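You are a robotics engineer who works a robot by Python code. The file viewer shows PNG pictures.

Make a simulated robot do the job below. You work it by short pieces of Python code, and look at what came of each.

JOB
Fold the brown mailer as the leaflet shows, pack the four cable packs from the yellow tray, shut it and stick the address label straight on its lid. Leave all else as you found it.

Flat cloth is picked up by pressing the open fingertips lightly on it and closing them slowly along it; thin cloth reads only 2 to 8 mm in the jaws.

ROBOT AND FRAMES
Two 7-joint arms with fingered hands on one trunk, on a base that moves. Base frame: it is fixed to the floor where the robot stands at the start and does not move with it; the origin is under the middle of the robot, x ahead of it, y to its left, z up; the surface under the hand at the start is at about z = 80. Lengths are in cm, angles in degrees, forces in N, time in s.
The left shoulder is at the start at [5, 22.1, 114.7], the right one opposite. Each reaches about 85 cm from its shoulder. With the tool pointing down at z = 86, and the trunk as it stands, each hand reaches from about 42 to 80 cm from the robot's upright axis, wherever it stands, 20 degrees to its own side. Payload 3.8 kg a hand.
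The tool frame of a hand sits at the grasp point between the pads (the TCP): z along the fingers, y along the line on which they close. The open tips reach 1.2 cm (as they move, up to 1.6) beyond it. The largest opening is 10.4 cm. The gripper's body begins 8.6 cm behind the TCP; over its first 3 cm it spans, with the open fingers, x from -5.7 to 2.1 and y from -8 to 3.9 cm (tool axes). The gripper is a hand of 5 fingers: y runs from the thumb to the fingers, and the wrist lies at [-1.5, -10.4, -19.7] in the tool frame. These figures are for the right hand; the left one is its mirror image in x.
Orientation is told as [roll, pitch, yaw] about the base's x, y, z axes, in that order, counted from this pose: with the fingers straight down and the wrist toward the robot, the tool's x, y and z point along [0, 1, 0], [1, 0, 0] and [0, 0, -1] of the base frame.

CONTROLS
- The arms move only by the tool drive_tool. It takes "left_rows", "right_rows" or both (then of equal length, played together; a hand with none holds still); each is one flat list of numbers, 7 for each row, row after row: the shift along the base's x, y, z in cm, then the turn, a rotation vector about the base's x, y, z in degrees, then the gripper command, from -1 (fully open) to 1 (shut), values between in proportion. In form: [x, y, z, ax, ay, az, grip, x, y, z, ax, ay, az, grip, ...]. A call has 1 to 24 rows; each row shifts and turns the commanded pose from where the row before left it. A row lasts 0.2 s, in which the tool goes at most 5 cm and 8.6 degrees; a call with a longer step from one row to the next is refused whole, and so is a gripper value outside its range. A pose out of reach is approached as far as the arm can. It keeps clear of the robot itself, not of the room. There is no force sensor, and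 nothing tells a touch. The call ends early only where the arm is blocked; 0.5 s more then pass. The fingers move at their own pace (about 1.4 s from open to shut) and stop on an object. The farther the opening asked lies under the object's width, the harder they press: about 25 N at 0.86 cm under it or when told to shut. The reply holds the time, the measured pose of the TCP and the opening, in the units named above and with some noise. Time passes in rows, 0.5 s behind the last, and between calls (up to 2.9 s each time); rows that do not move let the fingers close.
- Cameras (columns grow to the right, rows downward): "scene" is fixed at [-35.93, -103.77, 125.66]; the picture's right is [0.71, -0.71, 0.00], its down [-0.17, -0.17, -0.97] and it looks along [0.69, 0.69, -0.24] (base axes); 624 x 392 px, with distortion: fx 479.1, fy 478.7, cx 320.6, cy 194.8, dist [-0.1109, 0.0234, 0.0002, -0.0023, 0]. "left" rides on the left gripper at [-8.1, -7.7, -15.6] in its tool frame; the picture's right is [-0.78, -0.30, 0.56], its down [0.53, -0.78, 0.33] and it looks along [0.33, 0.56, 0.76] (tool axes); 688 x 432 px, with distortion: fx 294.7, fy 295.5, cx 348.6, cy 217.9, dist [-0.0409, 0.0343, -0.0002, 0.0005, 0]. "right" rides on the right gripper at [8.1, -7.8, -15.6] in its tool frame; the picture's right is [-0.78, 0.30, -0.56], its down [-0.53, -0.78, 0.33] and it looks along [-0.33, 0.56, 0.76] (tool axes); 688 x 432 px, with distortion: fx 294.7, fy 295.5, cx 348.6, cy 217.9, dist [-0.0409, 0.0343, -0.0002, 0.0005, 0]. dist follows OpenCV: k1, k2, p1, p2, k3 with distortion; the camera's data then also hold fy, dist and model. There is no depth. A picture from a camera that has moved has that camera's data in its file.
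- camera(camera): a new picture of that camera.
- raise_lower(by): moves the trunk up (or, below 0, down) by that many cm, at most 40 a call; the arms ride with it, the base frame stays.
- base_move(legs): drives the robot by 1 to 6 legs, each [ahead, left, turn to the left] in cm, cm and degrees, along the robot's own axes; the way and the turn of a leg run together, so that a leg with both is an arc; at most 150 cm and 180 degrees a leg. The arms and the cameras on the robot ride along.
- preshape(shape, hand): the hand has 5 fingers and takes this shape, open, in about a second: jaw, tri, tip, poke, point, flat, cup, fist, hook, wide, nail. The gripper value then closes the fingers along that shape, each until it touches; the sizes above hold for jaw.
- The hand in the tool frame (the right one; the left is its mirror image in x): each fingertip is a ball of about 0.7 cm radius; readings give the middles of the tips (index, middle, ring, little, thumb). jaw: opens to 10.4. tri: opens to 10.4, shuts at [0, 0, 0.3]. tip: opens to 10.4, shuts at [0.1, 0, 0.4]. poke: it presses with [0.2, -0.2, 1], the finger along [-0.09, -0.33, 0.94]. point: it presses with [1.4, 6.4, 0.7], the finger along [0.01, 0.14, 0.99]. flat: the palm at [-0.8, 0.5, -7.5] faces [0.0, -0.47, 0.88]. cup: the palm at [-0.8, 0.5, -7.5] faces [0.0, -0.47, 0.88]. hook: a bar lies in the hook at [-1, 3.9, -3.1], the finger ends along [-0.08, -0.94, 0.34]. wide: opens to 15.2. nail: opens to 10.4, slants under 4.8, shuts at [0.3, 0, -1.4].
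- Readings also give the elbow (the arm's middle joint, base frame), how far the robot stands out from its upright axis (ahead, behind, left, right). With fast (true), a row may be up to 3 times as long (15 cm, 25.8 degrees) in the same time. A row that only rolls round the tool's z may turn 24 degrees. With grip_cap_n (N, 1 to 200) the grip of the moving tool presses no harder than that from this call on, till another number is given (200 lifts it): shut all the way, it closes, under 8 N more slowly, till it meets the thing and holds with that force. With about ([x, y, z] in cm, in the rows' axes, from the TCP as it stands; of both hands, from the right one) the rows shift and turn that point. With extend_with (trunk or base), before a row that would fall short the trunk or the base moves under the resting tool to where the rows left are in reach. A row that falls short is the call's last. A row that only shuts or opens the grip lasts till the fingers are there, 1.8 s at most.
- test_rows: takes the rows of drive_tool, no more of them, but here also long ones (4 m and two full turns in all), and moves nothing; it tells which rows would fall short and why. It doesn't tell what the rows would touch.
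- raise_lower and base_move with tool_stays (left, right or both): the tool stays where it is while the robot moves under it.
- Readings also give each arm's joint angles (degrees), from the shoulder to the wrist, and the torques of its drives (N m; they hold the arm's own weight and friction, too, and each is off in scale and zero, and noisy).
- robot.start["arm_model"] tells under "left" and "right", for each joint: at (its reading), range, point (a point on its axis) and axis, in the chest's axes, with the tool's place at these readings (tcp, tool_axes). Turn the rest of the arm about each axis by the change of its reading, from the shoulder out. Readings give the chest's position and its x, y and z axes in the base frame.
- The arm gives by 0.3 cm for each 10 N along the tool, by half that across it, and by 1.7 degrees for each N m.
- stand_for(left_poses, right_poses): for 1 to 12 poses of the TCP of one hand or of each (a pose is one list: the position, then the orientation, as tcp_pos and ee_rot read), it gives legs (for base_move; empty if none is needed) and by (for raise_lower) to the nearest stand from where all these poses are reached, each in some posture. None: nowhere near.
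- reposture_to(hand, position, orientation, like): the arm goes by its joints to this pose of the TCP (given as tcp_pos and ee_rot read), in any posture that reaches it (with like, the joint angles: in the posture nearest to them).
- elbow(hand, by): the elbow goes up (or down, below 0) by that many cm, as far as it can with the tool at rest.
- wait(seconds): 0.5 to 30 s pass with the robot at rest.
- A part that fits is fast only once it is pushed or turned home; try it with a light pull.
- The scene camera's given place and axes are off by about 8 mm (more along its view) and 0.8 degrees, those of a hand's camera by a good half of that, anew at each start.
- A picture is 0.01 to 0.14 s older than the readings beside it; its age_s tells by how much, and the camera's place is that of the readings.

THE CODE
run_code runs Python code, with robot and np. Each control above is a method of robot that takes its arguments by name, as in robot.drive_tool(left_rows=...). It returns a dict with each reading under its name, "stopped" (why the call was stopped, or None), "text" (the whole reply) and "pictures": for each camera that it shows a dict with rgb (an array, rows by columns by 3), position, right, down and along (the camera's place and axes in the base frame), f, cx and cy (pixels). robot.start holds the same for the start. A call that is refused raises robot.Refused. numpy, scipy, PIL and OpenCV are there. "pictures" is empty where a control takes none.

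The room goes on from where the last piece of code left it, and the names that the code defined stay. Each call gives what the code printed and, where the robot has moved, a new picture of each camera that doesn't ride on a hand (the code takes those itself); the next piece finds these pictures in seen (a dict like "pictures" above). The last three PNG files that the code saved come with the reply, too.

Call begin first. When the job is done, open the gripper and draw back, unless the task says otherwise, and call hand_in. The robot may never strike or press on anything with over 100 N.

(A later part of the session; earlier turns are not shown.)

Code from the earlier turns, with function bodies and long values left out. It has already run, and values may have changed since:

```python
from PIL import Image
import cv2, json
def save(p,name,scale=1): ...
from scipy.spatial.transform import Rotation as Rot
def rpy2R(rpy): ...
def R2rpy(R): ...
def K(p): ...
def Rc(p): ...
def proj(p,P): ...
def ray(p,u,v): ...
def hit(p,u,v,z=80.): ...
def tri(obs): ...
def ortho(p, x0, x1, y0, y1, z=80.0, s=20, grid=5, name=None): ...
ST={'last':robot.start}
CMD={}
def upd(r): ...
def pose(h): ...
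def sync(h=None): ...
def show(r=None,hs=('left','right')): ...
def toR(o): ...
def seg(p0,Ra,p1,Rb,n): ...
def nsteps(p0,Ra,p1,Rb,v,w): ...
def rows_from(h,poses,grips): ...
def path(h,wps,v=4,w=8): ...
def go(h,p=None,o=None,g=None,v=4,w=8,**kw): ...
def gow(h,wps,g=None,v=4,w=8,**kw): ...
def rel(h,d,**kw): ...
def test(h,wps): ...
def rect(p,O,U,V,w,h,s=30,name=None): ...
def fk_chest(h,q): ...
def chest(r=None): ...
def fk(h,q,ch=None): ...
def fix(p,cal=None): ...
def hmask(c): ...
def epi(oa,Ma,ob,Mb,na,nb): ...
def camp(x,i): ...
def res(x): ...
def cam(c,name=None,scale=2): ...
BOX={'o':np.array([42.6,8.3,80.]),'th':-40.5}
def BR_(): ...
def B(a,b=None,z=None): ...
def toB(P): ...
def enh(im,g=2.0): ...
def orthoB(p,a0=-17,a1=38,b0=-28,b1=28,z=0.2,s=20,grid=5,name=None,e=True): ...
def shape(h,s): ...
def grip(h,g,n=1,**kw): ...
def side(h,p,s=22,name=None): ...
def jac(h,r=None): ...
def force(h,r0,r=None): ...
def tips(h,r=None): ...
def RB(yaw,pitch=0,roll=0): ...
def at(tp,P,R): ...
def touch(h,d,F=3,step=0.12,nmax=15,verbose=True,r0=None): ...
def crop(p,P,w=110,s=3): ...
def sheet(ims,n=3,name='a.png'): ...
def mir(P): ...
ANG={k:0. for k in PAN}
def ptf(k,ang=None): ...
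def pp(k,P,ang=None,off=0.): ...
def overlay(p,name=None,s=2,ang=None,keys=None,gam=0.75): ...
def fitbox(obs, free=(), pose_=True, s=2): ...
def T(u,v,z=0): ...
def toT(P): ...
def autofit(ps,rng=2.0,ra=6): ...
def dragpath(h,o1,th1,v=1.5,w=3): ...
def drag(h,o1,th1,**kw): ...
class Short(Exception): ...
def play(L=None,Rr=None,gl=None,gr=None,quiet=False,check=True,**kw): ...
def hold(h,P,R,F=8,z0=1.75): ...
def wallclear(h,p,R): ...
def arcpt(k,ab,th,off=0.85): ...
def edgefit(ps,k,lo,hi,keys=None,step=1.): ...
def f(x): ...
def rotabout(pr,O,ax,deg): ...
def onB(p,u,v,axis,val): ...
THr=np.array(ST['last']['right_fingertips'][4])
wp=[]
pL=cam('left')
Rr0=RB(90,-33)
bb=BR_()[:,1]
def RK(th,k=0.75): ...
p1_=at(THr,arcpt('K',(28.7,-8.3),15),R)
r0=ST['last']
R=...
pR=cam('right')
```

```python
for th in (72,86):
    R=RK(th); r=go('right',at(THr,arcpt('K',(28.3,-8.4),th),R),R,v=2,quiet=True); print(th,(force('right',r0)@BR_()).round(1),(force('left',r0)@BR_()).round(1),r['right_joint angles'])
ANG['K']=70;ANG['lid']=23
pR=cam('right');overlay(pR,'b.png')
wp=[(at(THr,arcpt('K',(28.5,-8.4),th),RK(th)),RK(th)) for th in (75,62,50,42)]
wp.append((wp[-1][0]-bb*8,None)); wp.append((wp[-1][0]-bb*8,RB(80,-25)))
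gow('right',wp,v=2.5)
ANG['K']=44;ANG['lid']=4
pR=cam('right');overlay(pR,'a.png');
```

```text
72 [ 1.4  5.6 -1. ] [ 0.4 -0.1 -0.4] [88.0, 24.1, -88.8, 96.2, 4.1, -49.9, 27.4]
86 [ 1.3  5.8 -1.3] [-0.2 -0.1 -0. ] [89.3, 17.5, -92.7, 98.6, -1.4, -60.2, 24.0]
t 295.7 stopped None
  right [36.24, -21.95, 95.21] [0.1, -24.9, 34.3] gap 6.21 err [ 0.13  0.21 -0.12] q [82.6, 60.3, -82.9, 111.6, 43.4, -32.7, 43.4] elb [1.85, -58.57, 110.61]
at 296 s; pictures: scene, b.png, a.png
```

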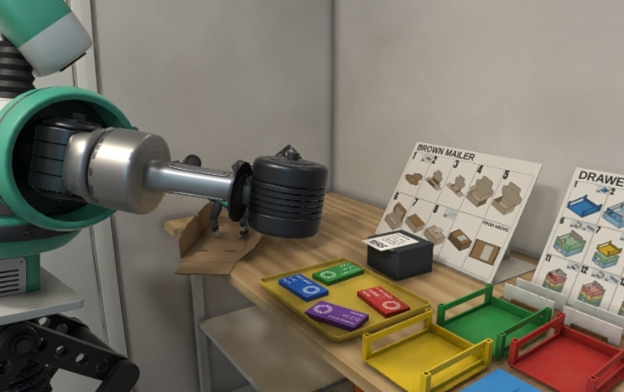

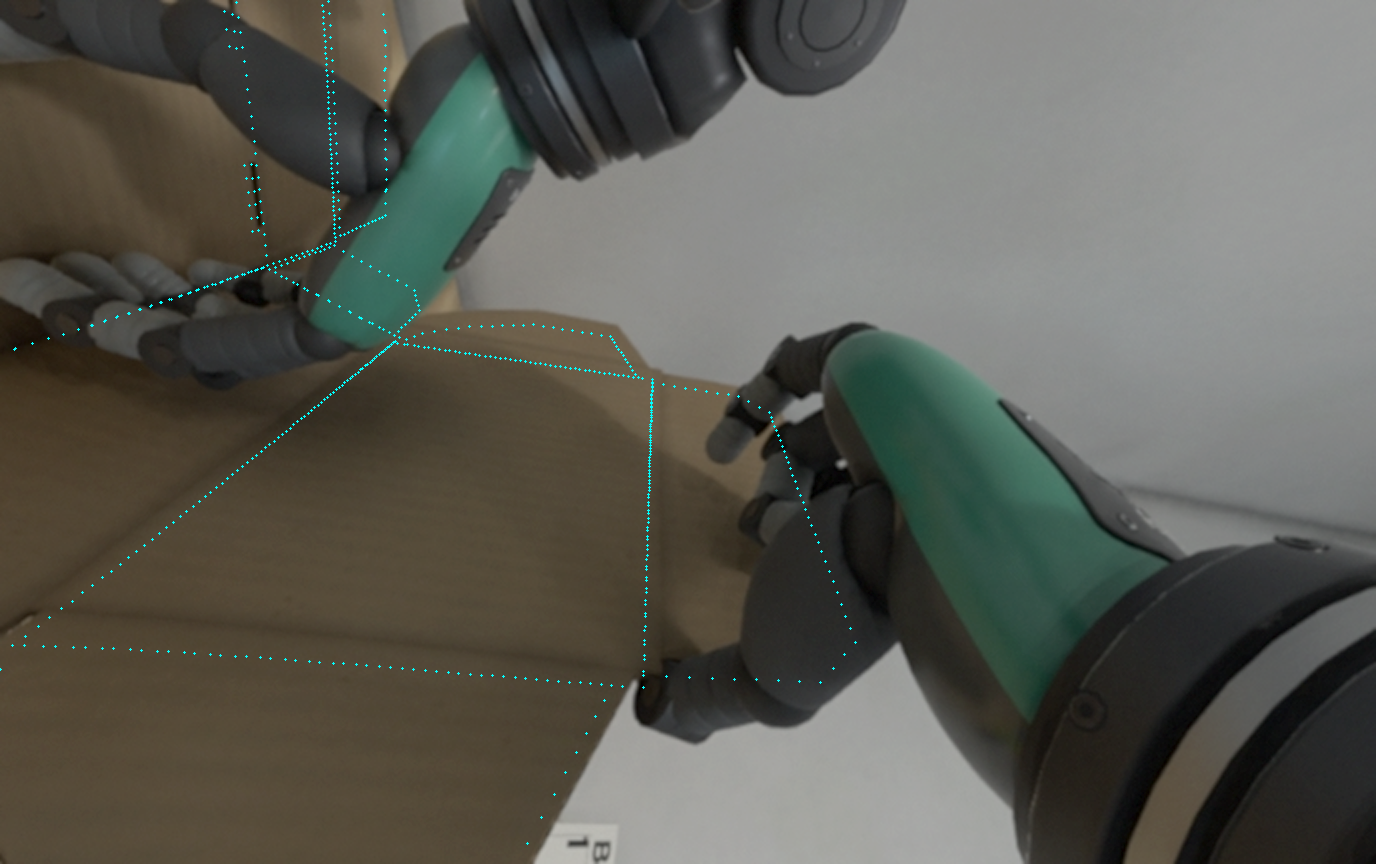

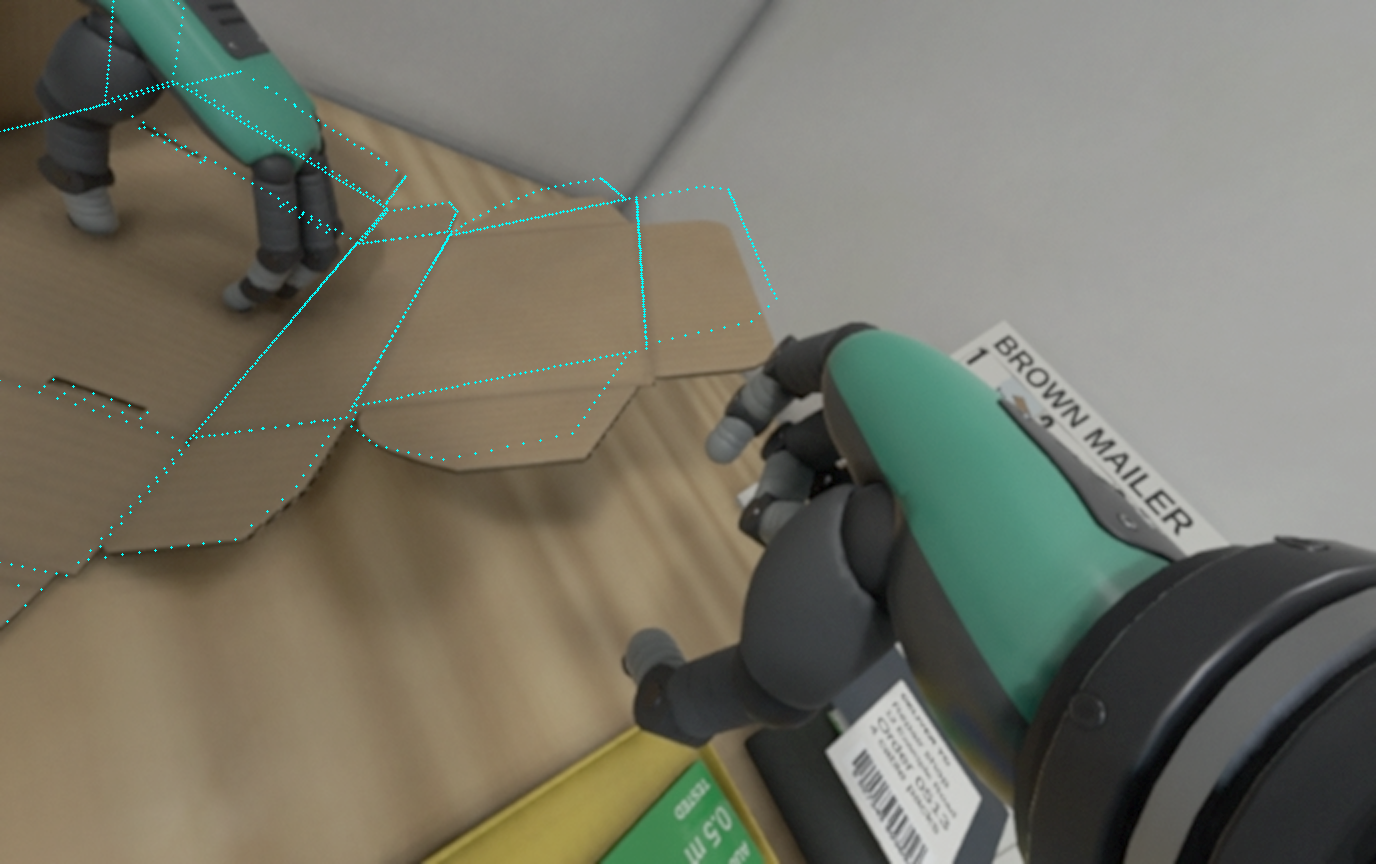

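```python
fitbox([(pR,'lid',(28.1,-10.2),655,381),(pR,'K',(14.2,-11),352,424),(pR,'lid',(28.1,10.2),640,222),(pR,'DR',(25.3,-16.4),586,458),(pR,'DR',(20.4,-16.5),458,471)],['K','lid','DR'],False)
go('right',B(14,-30,16),RB(80,-20),quiet=True)
rel('left',[0,0,10],quiet=True); grip('left',0.2)
pL=cam('left'); autofit([pL],rng=0.6,ra=3)
gow('left',[(B(-7.35,3,11),RB(0)),(B(-7.35,3,4.8),None)],v=2.5,quiet=True)
grip('left',1.0); rel('left',[0,0,0.15],quiet=True)
drag('left',T(14.5,6),BOX['th'])
grip('left',0.2); gow('left',[(CMD['left'][0]+[0,0,7],None),(B(-5,4,16),RB(0))],quiet=True)
pL=cam('left'); pR=cam('right'); autofit([pL,pR],rng=1.2,ra=4.5); overlay(pL,'a.png'); overlay(pR,'b.png');
```

```text
box [35.1   8.66 80.  ] -45.6 {'K': np.float64(40.8), 'lid': np.float64(1.0), 'DR': np.float64(10.7)} res [-1.4  0.7 -0.9 -0.1  0.1  0.3 -1.5 -0.  -2.4  1.1]
grip left 0.2 gap 4.15 [[-0.6, 2.68, 0.42], [1.08, 2.81, 0.37], [2.74, 2.94, -0.03], [4.2, 3.01, -1.16], [-0.07, -2.84, 0.32]]
box [ 34.89   8.8  -45.03] T [ 9.7 10.4  0. ] score 3.1
grip left 1.0 gap 0.01 [[-0.52, 0.56, 0.36], [1.15, 0.63, 0.46], [2.79, 0.61, 0.12], [4.26, 0.48, -1.25], [0.01, -0.63, 0.33]]
t 306.1 stopped None
  left [36.14, 11.15, 84.75] [0.0, 0.0, -45.3] gap 0.01 err [ 0.22  0.09 -0.2 ] q [49.8, 28.2, -23.1, 74.9, 59.9, -76.9, -36.8] elb [-2.42, 22.14, 97.56]
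grip left 0.2 gap 4.01 [[-0.6, 2.85, 0.38], [1.26, 2.71, 0.36], [2.63, 2.79, -0.02], [4.17, 3.12, -1.2], [0.02, -2.91, 0.34]]
box [ 39.97   4.17 -37.2 ] T [15.4  6.6  0. ] score 8.12
at 309 s; pictures: scene, a.png, b.png
```

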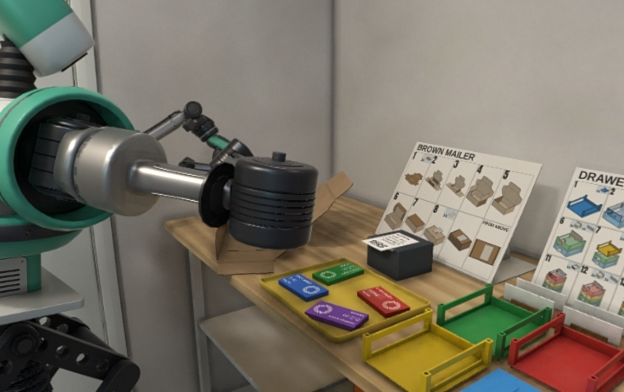

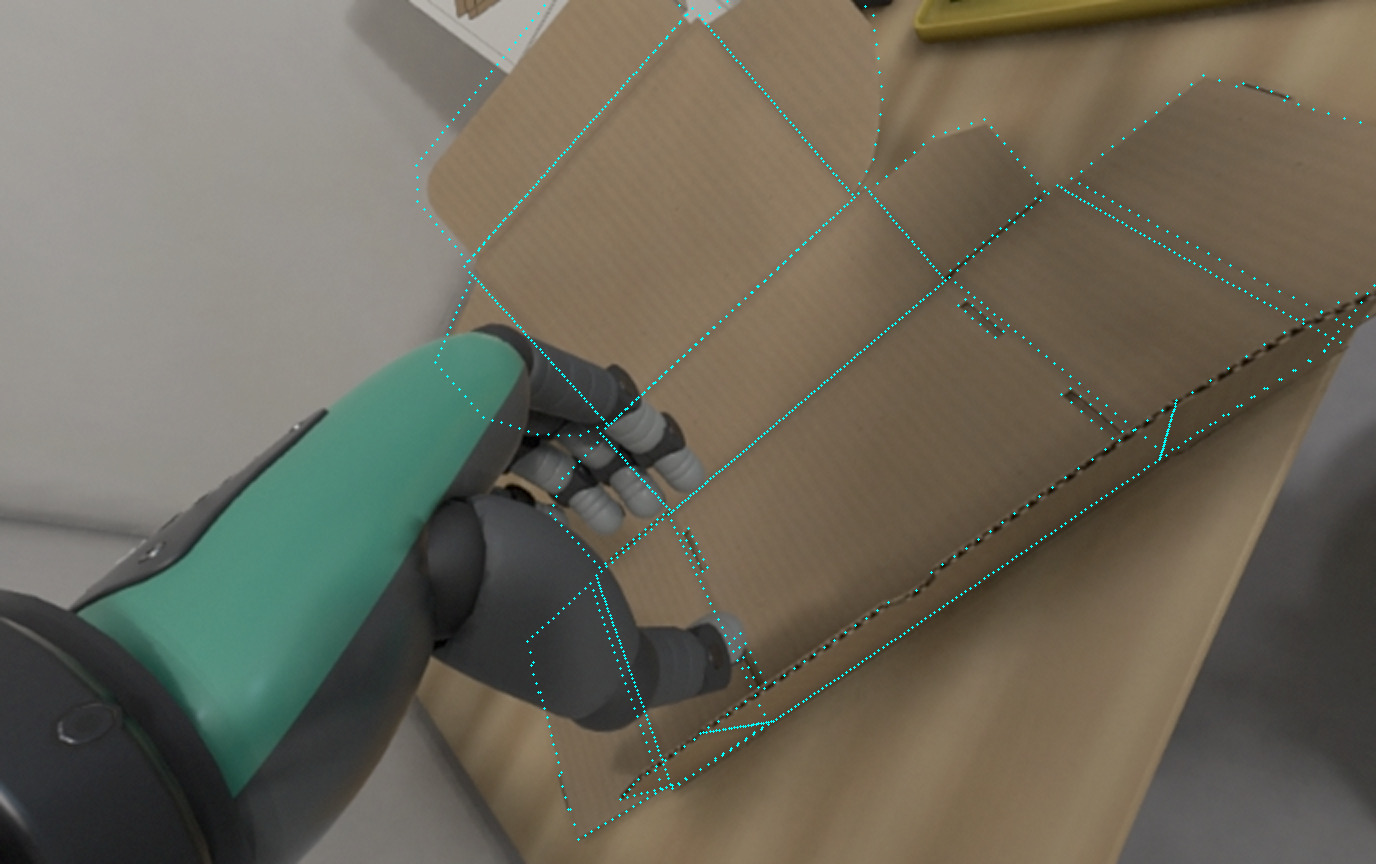

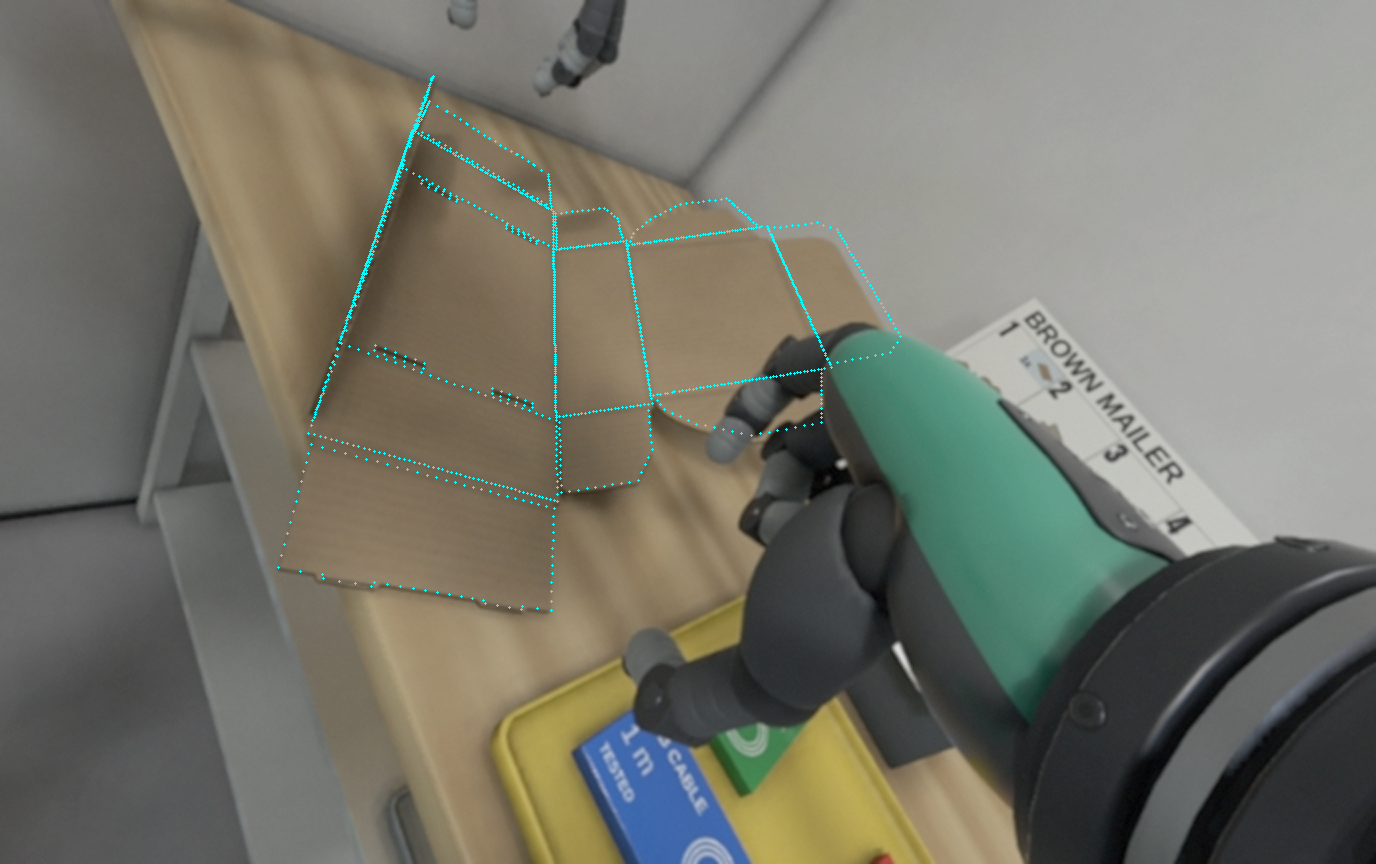

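```python
play(L=path('left',[([26,8,104],[0,0,-35])]),Rr=path('right',[([26,-26,98],[0,0,45])]),quiet=True)
r=upd(robot.base_move(legs=[[11,-5,0]])); sync(); print(r['robot x, y, heading'],r['stopped'])
shape('right','point'); PTr=np.array([1.4,6.4,0.0])
R=RB(90,0)
gow('right',[(at(PTr,B(4,-20.3,8),R),R),(at(PTr,B(4,-20.3,1.6),R),R)],v=3)
r0=ST['last']; touch('right',[0,0,-1],F=10,step=0.25,nmax=8)
shape('left','nail'); grip('left',0.15); IX=np.array(ST['last']['left_fingertips'][0])
ANG['K']=40;ANG['lid']=0
def hookpose(K_,lid,tk,b=3,pit=-10,a=33.2):
    an=dict(ANG,K=K_,lid=lid,tuck=tk); R=RB(0,pit); return at(IX,B(pp('tuck',(a,b),an,off=-0.85)[0]),R),R
h0=hookpose(37,0,0); aa=BR_()[:,0]
wp=[(h0[0]+aa*3+[0,0,6],h0[1]),(h0[0]+aa*3,h0[1]),h0]
print(test('left',[(B(10,3,27),RB(0,-10))]+wp+[hookpose(60,15,4),hookpose(90,22,5,pit=0),hookpose(122,26,6,pit=0)])[:300])
pL=cam('left'); pR=cam('right'); autofit([pL,pR],rng=0.6,ra=1.5); overlay(pL,'a.png'); overlay(pR,'b.png');
```

```text
[-12.28, -18.82, 4.7] None
point [[1.4, 6.64, -0.24], [-1.03, -0.76, -5.13], [-2.52, -1.05, -5.81], [-3.72, -1.14, -5.99], [1.83, 3.29, -2.72]] 0.0 [37.66, -29.84, 98.08]
t 316.2 stopped None
  right [27.97, -20.11, 81.66] [0.1, 0.2, 52.6] gap 9.62 err [-0.16  0.26  0.06] q [74.7, 54.1, -91.9, 126.7, 45.9, -49.9, 35.8] elb [14.14, -60.48, 107.06]
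   [  5.4  -26.7    1.35] [-0.2   0.08  0.13] [ 0.1  0.6 -0.7] idx [  3.81 -20.43   1.56] th [  3.45 -23.64   4.13]
   [  5.4 -26.7   1.1] [-0.19 -0.04  0.08] [ 0.3 -1.1  1.6] idx [  3.9  -20.51   1.27] th [  3.53 -23.73   3.83]
   [  5.4  -26.7    0.85] [-0.2   0.03  0.09] [ 0.3 -2.1  2.5] idx [  3.85 -20.46   1.03] th [  3.48 -23.68   3.6 ]
   [  5.4 -26.7   0.6] [-0.2  -0.05  0.09] [ 0.5 -0.   2.2] idx [  3.88 -20.53   0.79] th [  3.53 -23.75   3.35]
   [  5.4  -26.7    0.35] [-0.26  0.05  0.42] [0.5 0.5 5.6] idx [  3.89 -20.51   0.83] th [  3.42 -23.73   3.46]
   [  5.4 -26.7   0.1] [-0.19  0.2   0.58] [-0.1 -1.4  9.2] idx [  3.86 -20.44   0.82] th [  3.39 -23.59   3.4 ]
   [  5.4  -26.7   -0.15] [-0.24  0.16  0.79] [ 0.8 -0.5 11.6] idx [  3.79 -20.42   0.81] th [  3.37 -23.68   3.39]
nail [[-0.09, 5.89, 0.34], [0.87, -0.37, -4.21], [2.53, -0.75, -5.0], [3.62, -0.95, -5.7], [0.03, -5.94, 0.18]] 10.33 [37.56, 4.24, 103.86]
grip left 0.15 gap 4.26 [[-0.07, 2.9, -1.4], [0.96, -0.46, -4.76], [2.5, -0.68, -5.58], [3.69, -0.81, -6.17], [-0.06, -2.99, -1.53]]
left hand would fall short: row 2, 3 (row 2: the arm is stretched; short by 2.5 cm and 0.0 degrees; another posture of the arm reaches the last pose; with extend_with the robot looks for a place from which the rows are in reach)
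left fingertips at the last pose, as now bent (base frame): [[31.8, 14.
box [ 40.1    4.22 -37.19] T [15.5  6.6  0. ] score 7.19
at 324 s; pictures: scene, a.png, b.png
```

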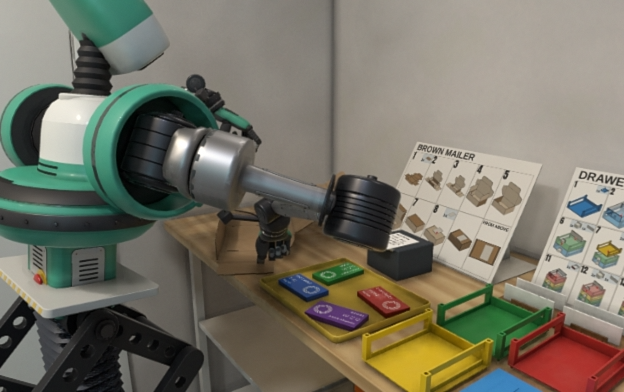

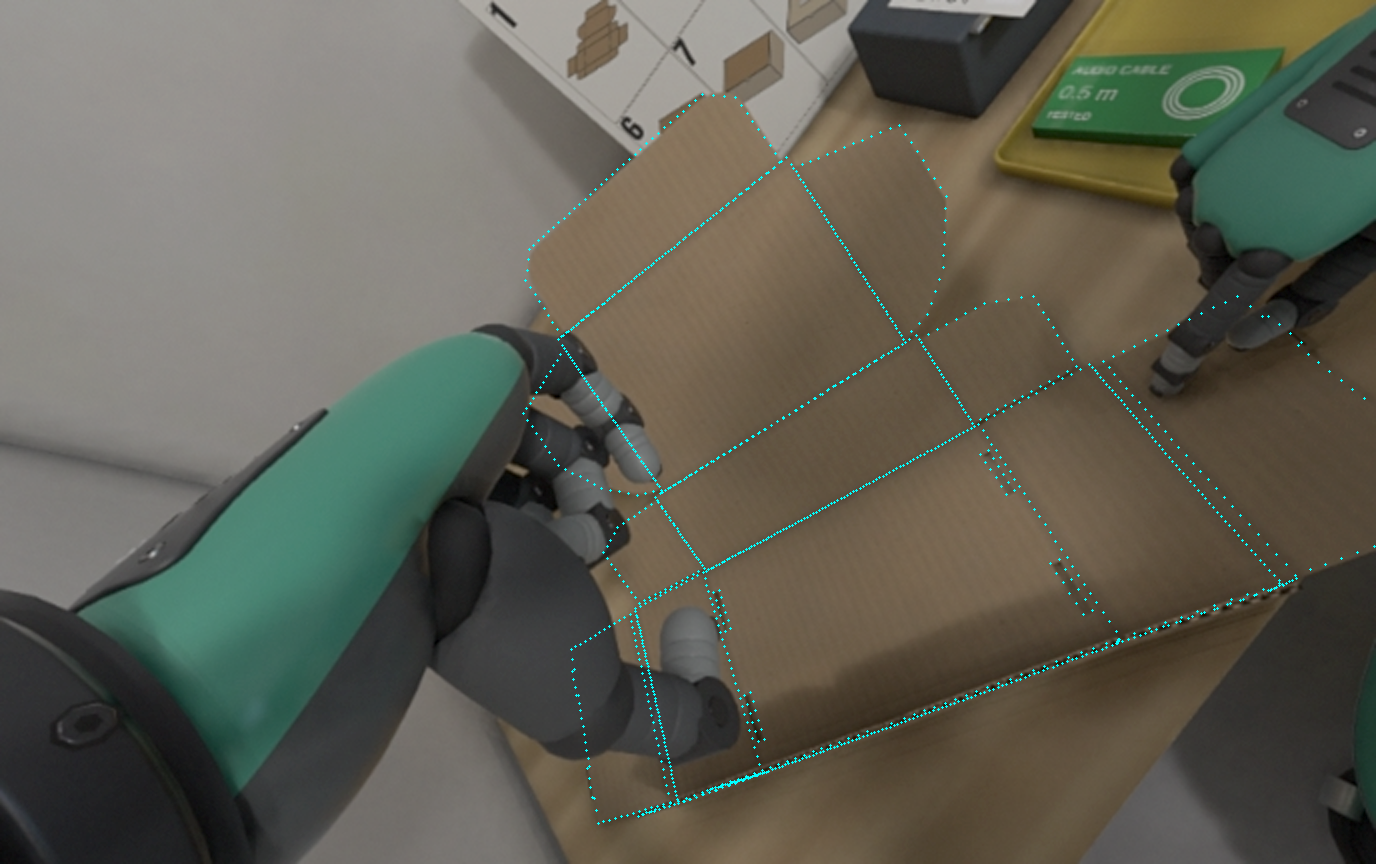

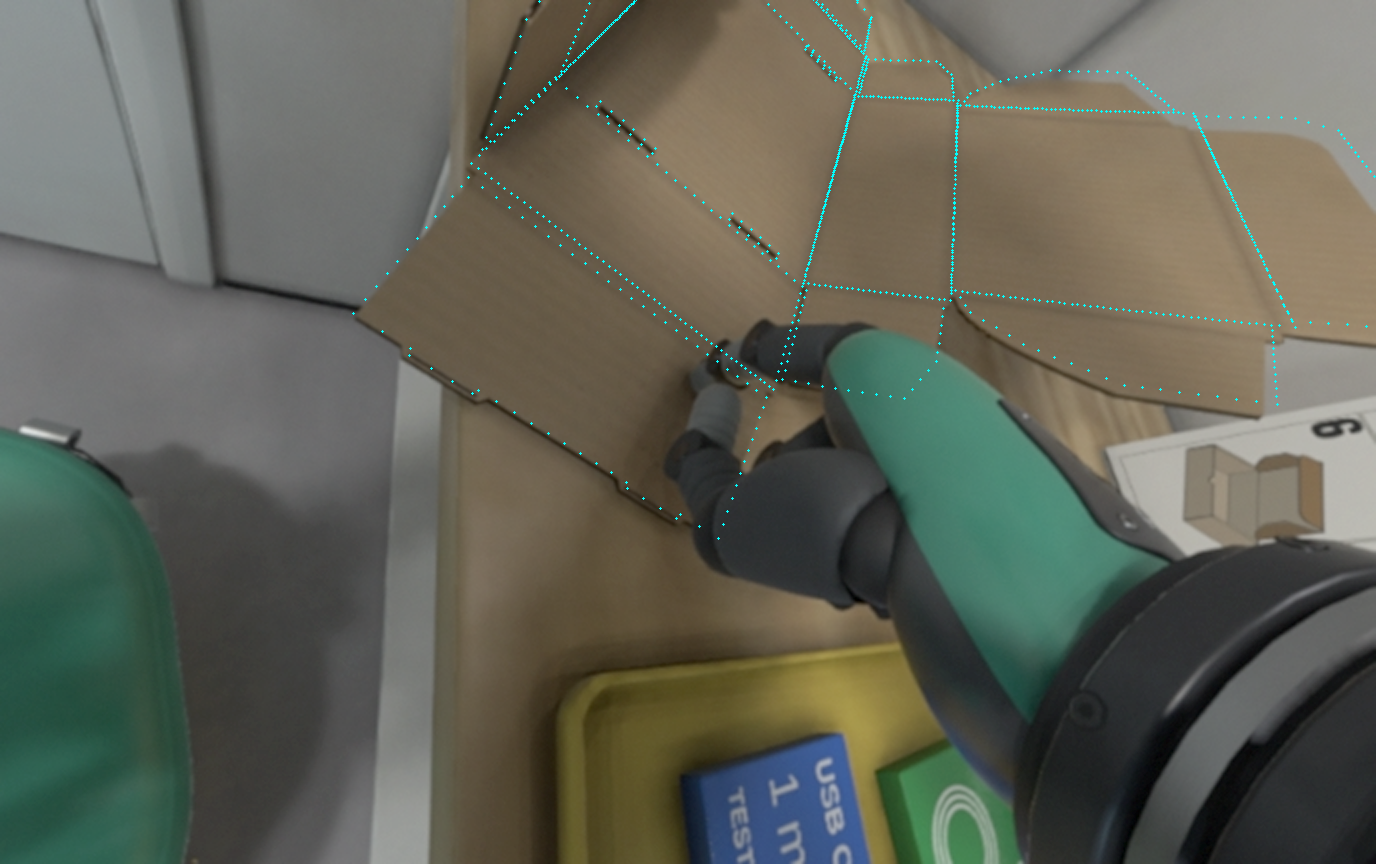

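```python
ANG['K']=39
h0=hookpose(37.5,0,0,b=5,pit=-16)
wp=[(B(10,5,27),RB(0,-16)),(h0[0]+aa*2.3+[0,0,5],h0[1]),(h0[0]+aa*2.3+[0,0,0.3],h0[1])]
print(test('left',wp+[h0])[:200])
gow('left',wp,v=3); go('left',*h0,v=1,quiet=True)
cam('right','b.png'); r0=ST['last']
for K_,l,t,pit in [(45,5,1,-12),(55,13,3,-5),(68,20,4,0),(80,22,5,0),(90,23,5,0)]:
    r=go('left',*hookpose(K_,l,t,b=4,pit=pit),v=2,quiet=True); print(K_,(force('left',r0)@BR_()).round(1),(force('right',r0)@BR_()).round(1),r['left_elbow'])
ANG.update(K=90,lid=23,tuck=5)
pR=cam('right'); overlay(pR,'a.png');
```

```text
left hand would fall short: row 2, 3 (row 2: the arm is stretched; short by 1.5 cm and 0.0 degrees; another posture of the arm reaches the last pose; with extend_with the robot looks for a place from 
Traceback (most recent call last):
  File "code48", line 6, in <module>
    gow('left',wp,v=3); go('left',*h0,v=1,quiet=True)
    ~~~^^^^^^^^^^^^^^^
  File "code3", line 66, in gow
    return play(L=ps,gl=g,**kw) if h=='left' else play(Rr=ps,gr=g,**kw)
           ~~~~^^^^^^^^^^^^^^^^
  File "code32", line 17, in play
    if 'short' in t: raise Short(t[:500])
                     ^^^^^^^^^^^^^^^^^^^^
Short: left hand would fall short: row 12 (row 12: the arm is stretched; short by 1.6 cm and 0.0 degrees; the last pose is in reach with the trunk moved by -5.0 cm; with extend_with the robot looks for a place from which the rows are in reach)
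left fingertips at the last pose, as now bent (base frame): [[67.6, -10.2, 95.7], [64.9, -6.9, 97.9], [65.4, -5.3, 98.7], [65.9, -4.2, 99.3], [63.0, -6.8, 94.1]]
at 324 s; pictures: scene
```

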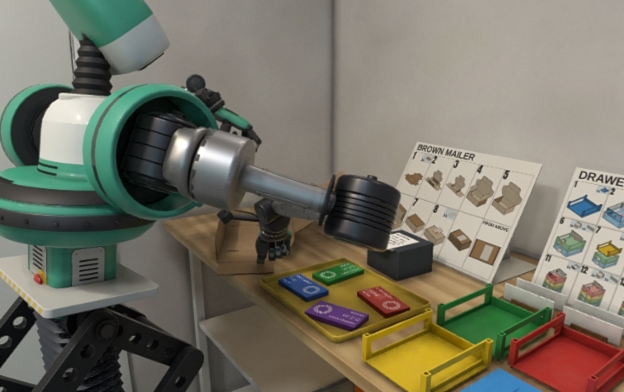

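```python
def hookpose(K_,lid,tk,b=3,pit=-10,a=33.2,yaw=0):
    an=dict(ANG,K=K_,lid=lid,tuck=tk); R=RB(yaw,pit); return at(IX,B(pp('tuck',(a,b),an,off=-0.85)[0]),R),R
for b in (-4,0,5):
  for yaw in (0,15,30):
    h0=hookpose(37.5,0,0,b=b,pit=-17,yaw=yaw)
    wp=[(B(10,3,27),h0[1]),(h0[0]+aa*2.3+[0,0,4],h0[1]),(h0[0]+aa*2.3+[0,0,0.3],h0[1])]
    print(b,yaw,test('left',wp+[h0])[:90].split('\n')[0])
```

```text
-4 0 every row is in reach
-4 15 every row is in reach
-4 30 every row is in reach
0 0 every row is in reach
0 15 every row is in reach
0 30 every row is in reach
5 0 left hand would fall short: row 2, 3 (row 2: the arm is stretched; short by 1.3 cm and 0.0
5 15 every row is in reach
5 30 every row is in reach
at 324 s; pictures: scene
```

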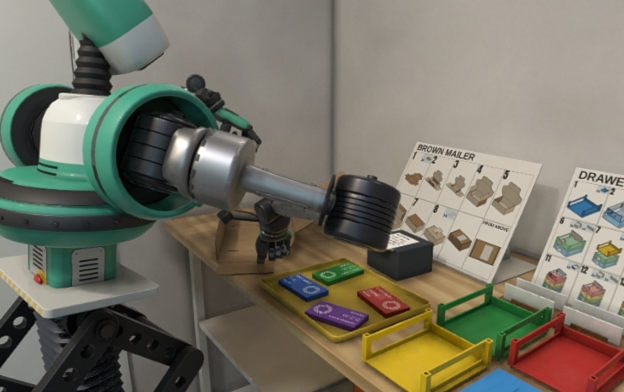

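```python
h0=hookpose(37.5,0,0,b=-2,pit=-15,yaw=5)
wp=[(B(10,0,27),h0[1]),(h0[0]+aa*2.5+[0,0,4.5],h0[1]),(h0[0]+aa*2.5+[0,0,0.3],h0[1])]
gow('left',wp,v=3); go('left',*h0,v=1,quiet=True)
cam('left','b.png'); r0=ST['last']
for K_,l,t,pit in [(45,5,1,-12),(55,13,3,-5),(68,20,4,0),(80,22,5,0),(90,23,5,0)]:
    r=go('left',*hookpose(K_,l,t,b=-2,pit=pit,yaw=5),v=2,quiet=True); print(K_,(force('left',r0)@BR_()).round(1),(force('right',r0)@BR_()).round(1),r['left_elbow'])
ANG.update(K=90,lid=23,tuck=5)
pR=cam('right'); overlay(pR,'a.png');
```

```text
t 327.7 stopped None
  left [61.46, -14.46, 93.65] [0.3, -15.2, -32.4] gap 4.26 err [0.04 0.19 0.12] q [73.4, 1.4, -38.1, 45.8, 47.1, -51.6, -14.3] elb [18.32, 5.3, 104.96]
45 [-2.  -0.5 -1.8] [-0.7  1.4 -1.2] [17.2, 10.37, 102.99]
55 [ 0.2 -2.4 -0.1] [-0.6  0.7 -0.7] [16.45, 13.7, 104.11]
68 [ 0.4 -2.8  2.4] [-0.7  1.6 -1.8] [14.16, 17.88, 104.15]
80 [-2.5 -4.   1. ] [-1.   1.  -0.8] [10.91, 21.33, 102.68]
90 [-2.7 -5.1  3.8] [-0.8  0.8 -0.3] [7.16, 23.93, 101.8]
at 336 s; pictures: scene, b.png, a.png
```

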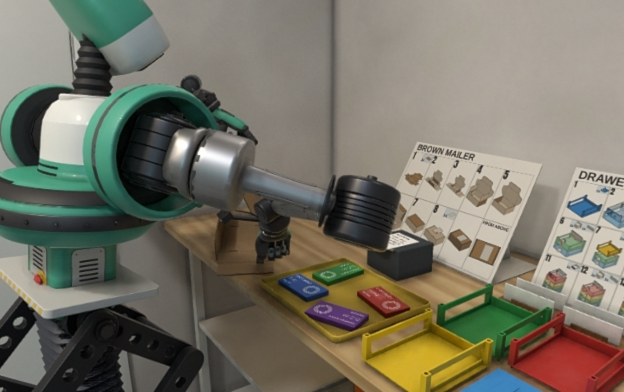

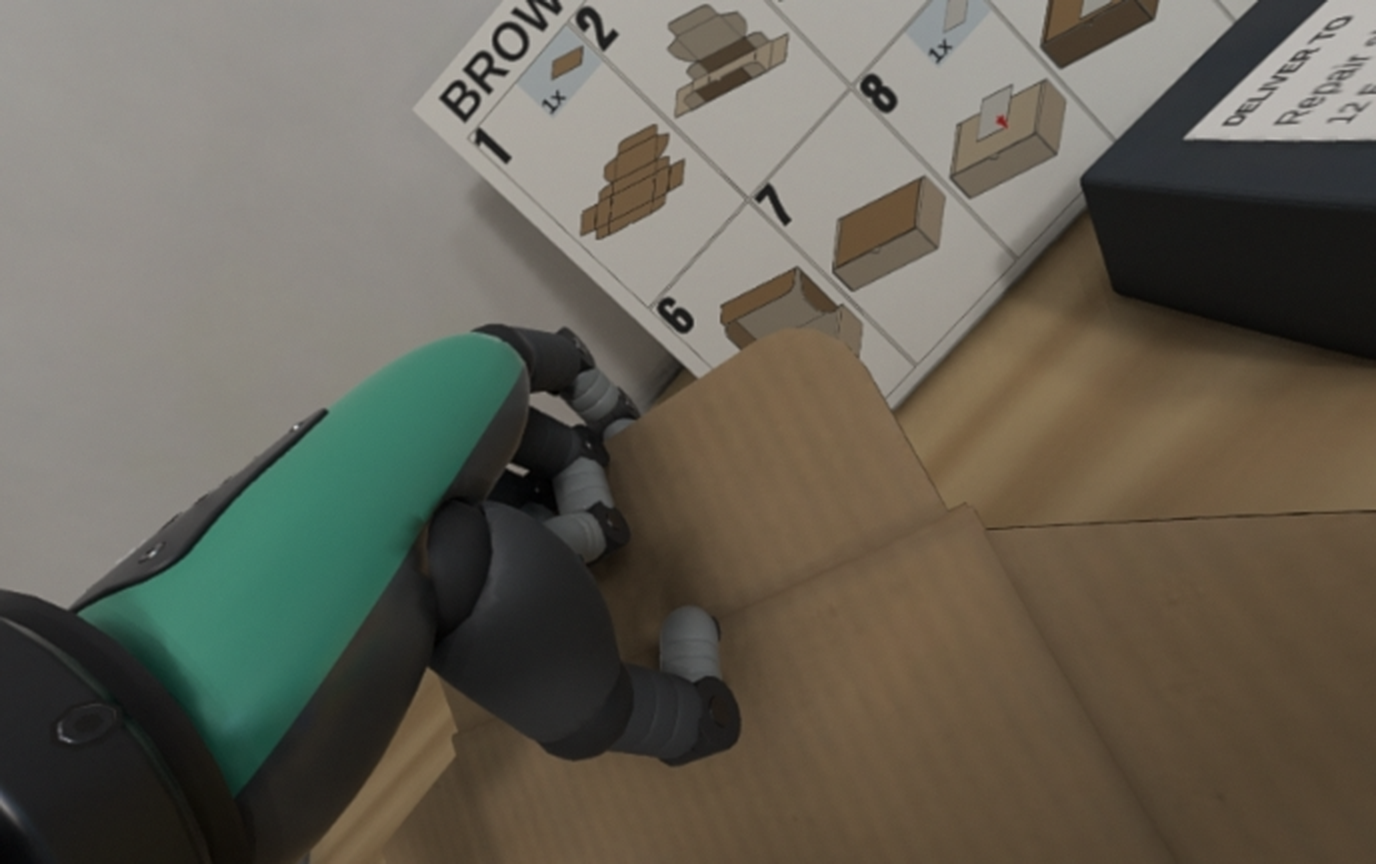

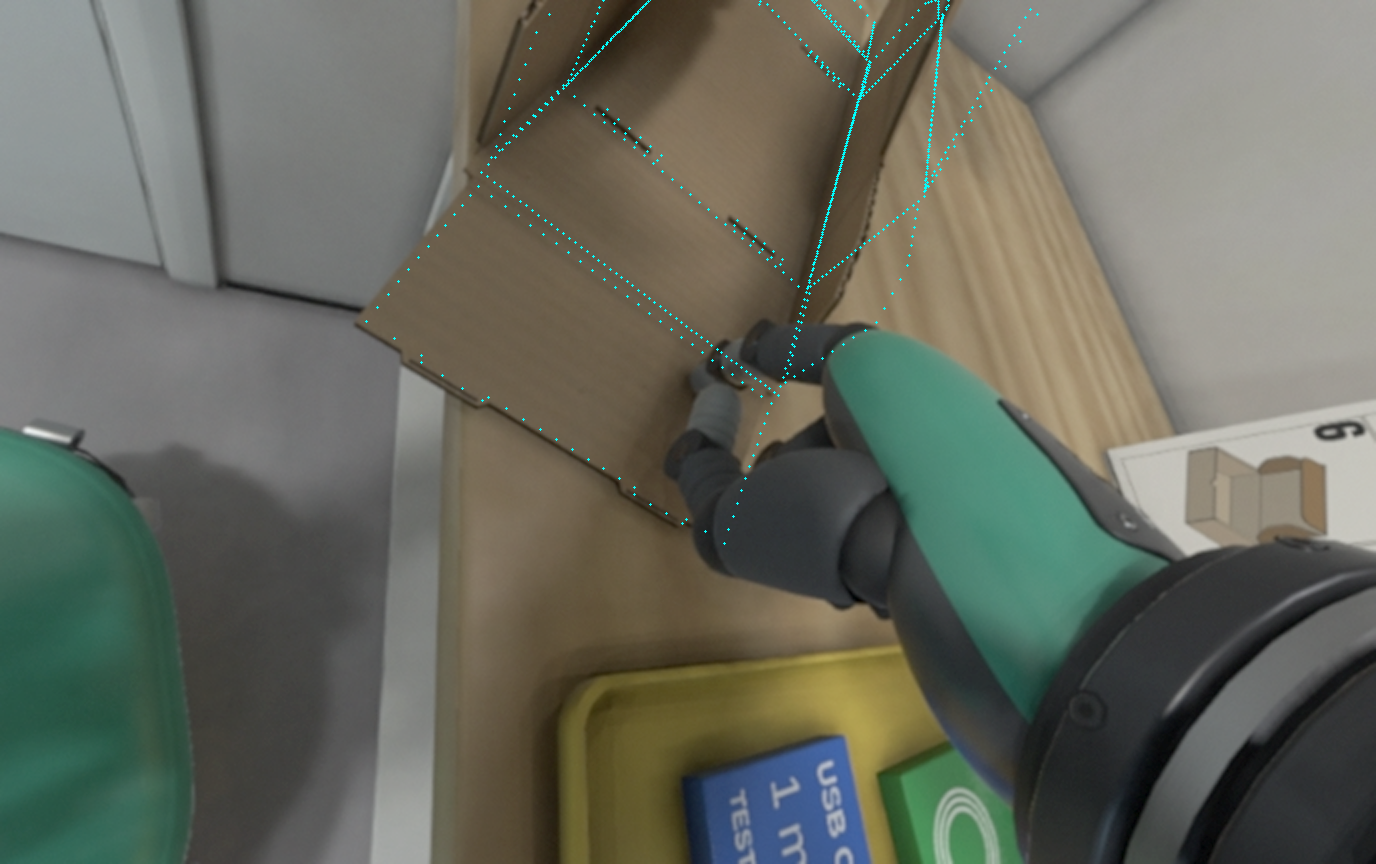

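```python
autofit([pR],rng=0.6,ra=3)
fitbox([(pR,'K',(14.2,-11),882,160)],['K'],False)
ANG.update(lid=8,tuck=2)
pL=cam('left'); overlay(pL,'b.png'); overlay(pR,'a.png'); print(toB(tips('left')).round(1))
```

```text
box [ 39.54   4.57 -36.36] T [14.9  6.9  0. ] score 3.73
box [39.54  4.57 80.  ] -36.4 {'K': np.float64(105.3)} res [-0.5  0.9]
[[ 0.5 -1.9 25.2]
 [-2.8 -1.2 28.6]
 [-3.2  0.4 29.3]
 [-3.5  1.6 29.9]
 [-5.4 -2.3 25.3]]
at 336 s; pictures: b.png, a.png
```

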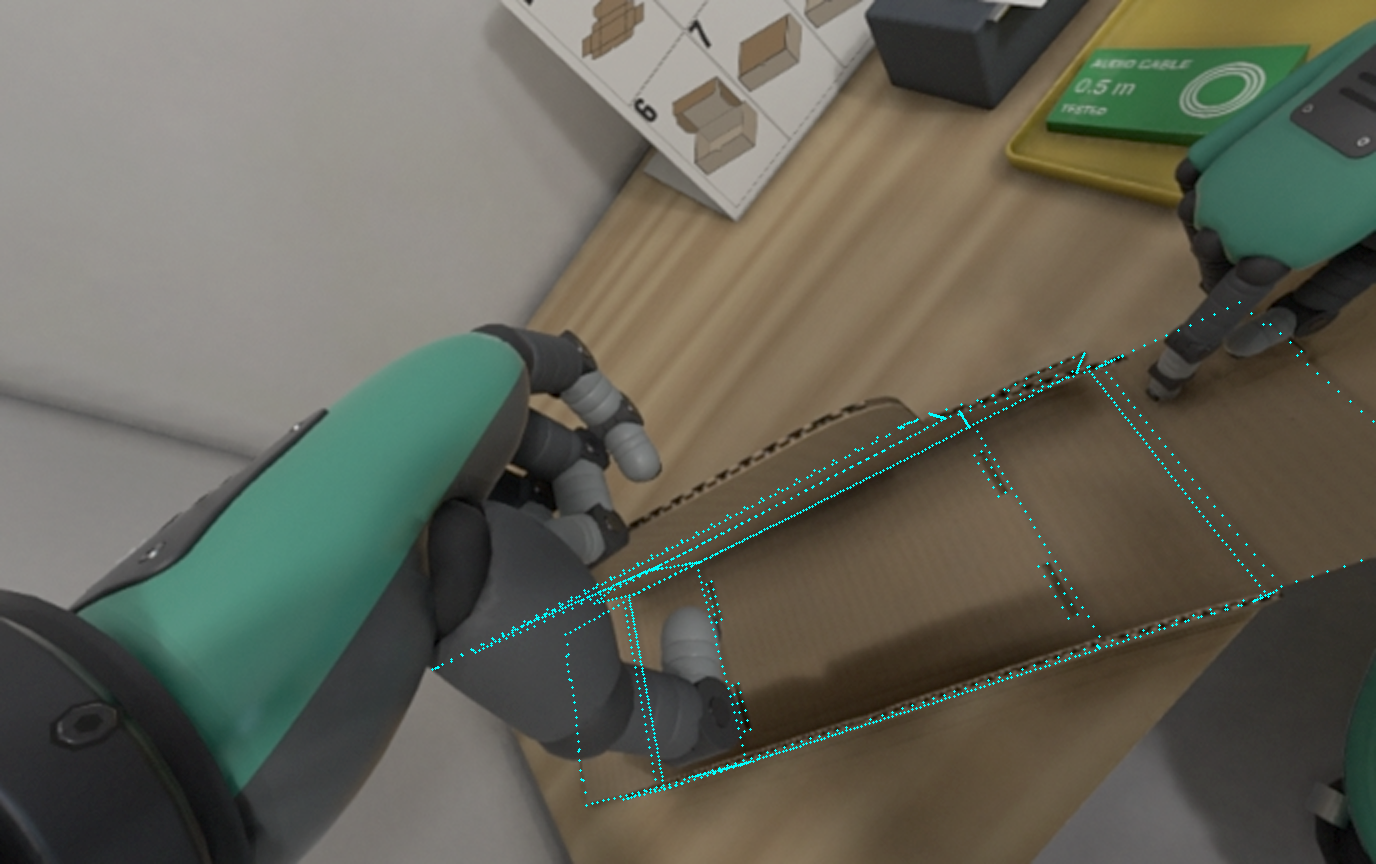

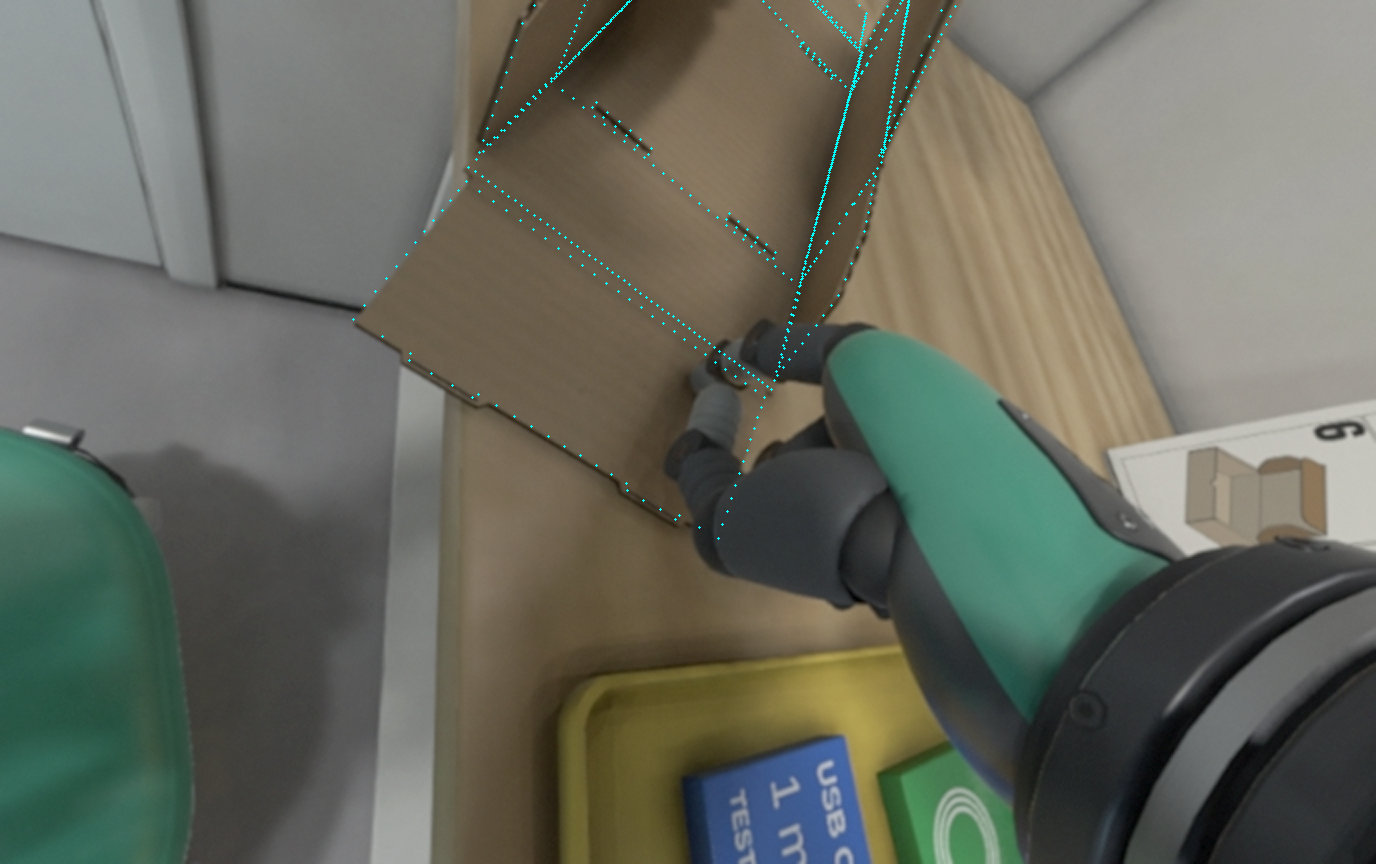

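```python
print(toB(pL['position']))
for uv in [(640,521),(760,455),(865,402)]:
    print(uv,[onB(pL,*uv,2,z).tolist() for z in (22,24,25,26,27)])
print(toB(tips('left')).round(1), [((proj(pL,t)[0])*2).round() for t in tips('left')])
for l in (0,8,16,24): print(l,pp('lid',(28.1,0),dict(ANG,lid=l)).round(1))
ps=cam('scene')
sheet([cv2.resize(pL['rgb'][150:330,260:580],None,fx=4,fy=4,interpolation=cv2.INTER_CUBIC)],1,'a.png')
Image.fromarray(overlay(ps,s=4)[350:1150,650:1450]).save('b.png')
```

```text
[ -9.37053152 -11.12737861  38.57829178]
(640, 521) [[0.25, 0.44, 22.0], [-0.91, -0.95, 24.0], [-1.49, -1.65, 25.0], [-2.07, -2.35, 26.0], [-2.65, -3.05, 27.0]]
(760, 455) [[0.22, -4.94, 22.0], [-0.94, -5.68, 24.0], [-1.52, -6.06, 25.0], [-2.1, -6.43, 26.0], [-2.67, -6.8, 27.0]]
(865, 402) [[0.04, -8.83, 22.0], [-1.1, -9.1, 24.0], [-1.66, -9.24, 25.0], [-2.23, -9.38, 26.0], [-2.8, -9.52, 27.0]]
[[ 0.5 -1.9 25.2]
 [-2.8 -1.2 28.6]
 [-3.2  0.4 29.3]
 [-3.5  1.6 29.9]
 [-5.4 -2.3 25.3]] [array([631., 460.]), array([545., 544.]), array([480., 580.]), array([430., 602.]), array([678., 639.])]
0 [[ 1.6  0.  20.4]]
8 [[-0.2  0.  19.7]]
16 [[-1.9  0.  18.8]]
24 [[-3.5  0.  17.7]]
at 336 s; pictures: a.png, b.png
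```

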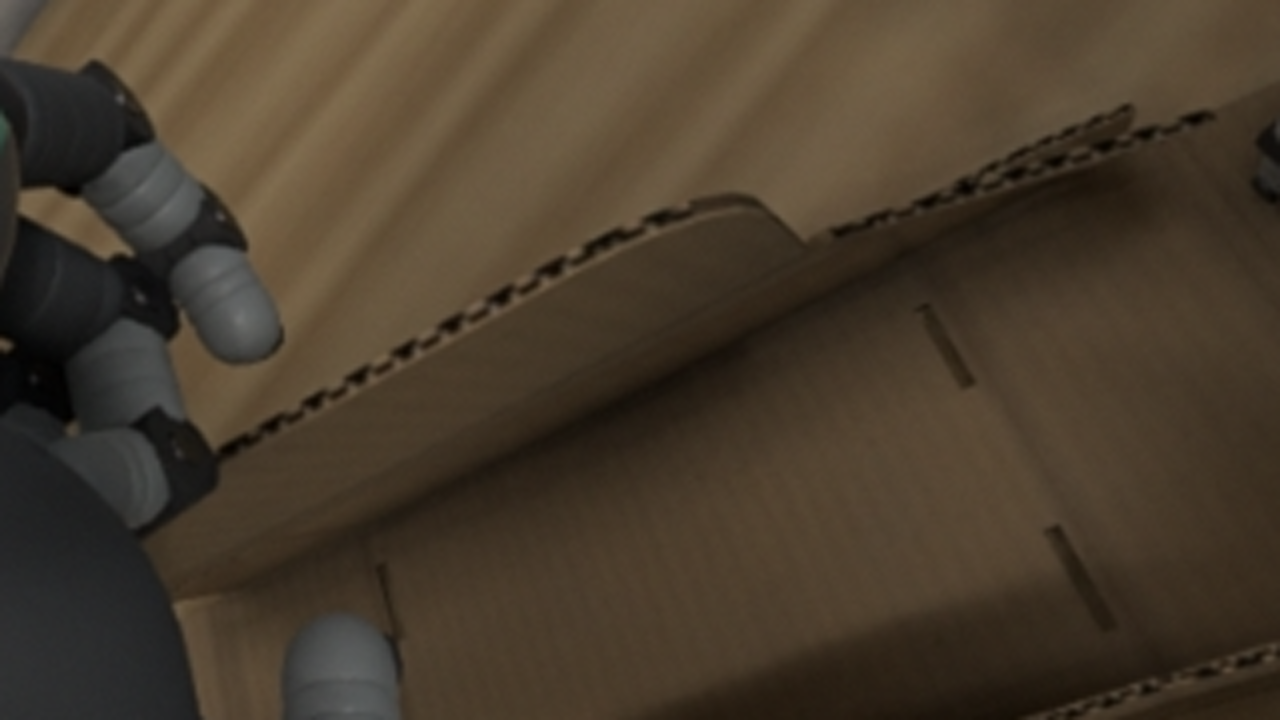

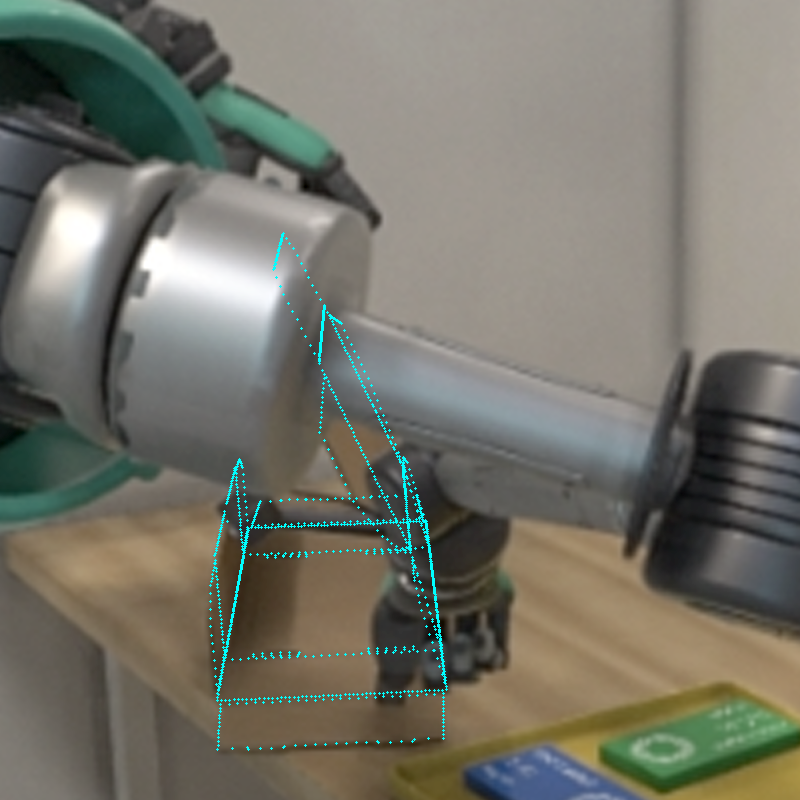

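```python
HK=B(7.15,0,0.15); bb=BR_()[:,1]; P0=CMD['left']; ims=[]
for d in (5,10,14):
    r=go('left',*rotabout(P0,HK,bb,-d),v=1.5,quiet=True)
    pR=cam('right'); edgefit([pR],'K',100,130,['eKR']); print(d,(force('right',r0)@BR_()).round(1),r['left_elbow'])
    ims.append(overlay(pR,keys=['base','K','eKR','lid'])[:420,600:1050])
sheet(ims,3,'a.png'); cam('left','b.png');
```

```text
fit K [(119, 1.9), (118, 1.9), (123, 1.8), (126, 1.8), (108, 1.8)]
5 [-0.6  1.3 -1.3] [3.39, 25.93, 100.36]
fit K [(112, 1.9), (113, 1.9), (119, 1.8), (118, 1.7), (120, 1.7)]
10 [-0.6  1.4 -1.1] [-0.54, 26.91, 99.08]
fit K [(121, 2.0), (120, 1.9), (117, 1.9), (116, 1.8), (119, 1.7)]
14 [-0.6  2.2 -1.8] [-3.97, 27.04, 97.82]
at 338 s; pictures: scene, a.png, b.png
```

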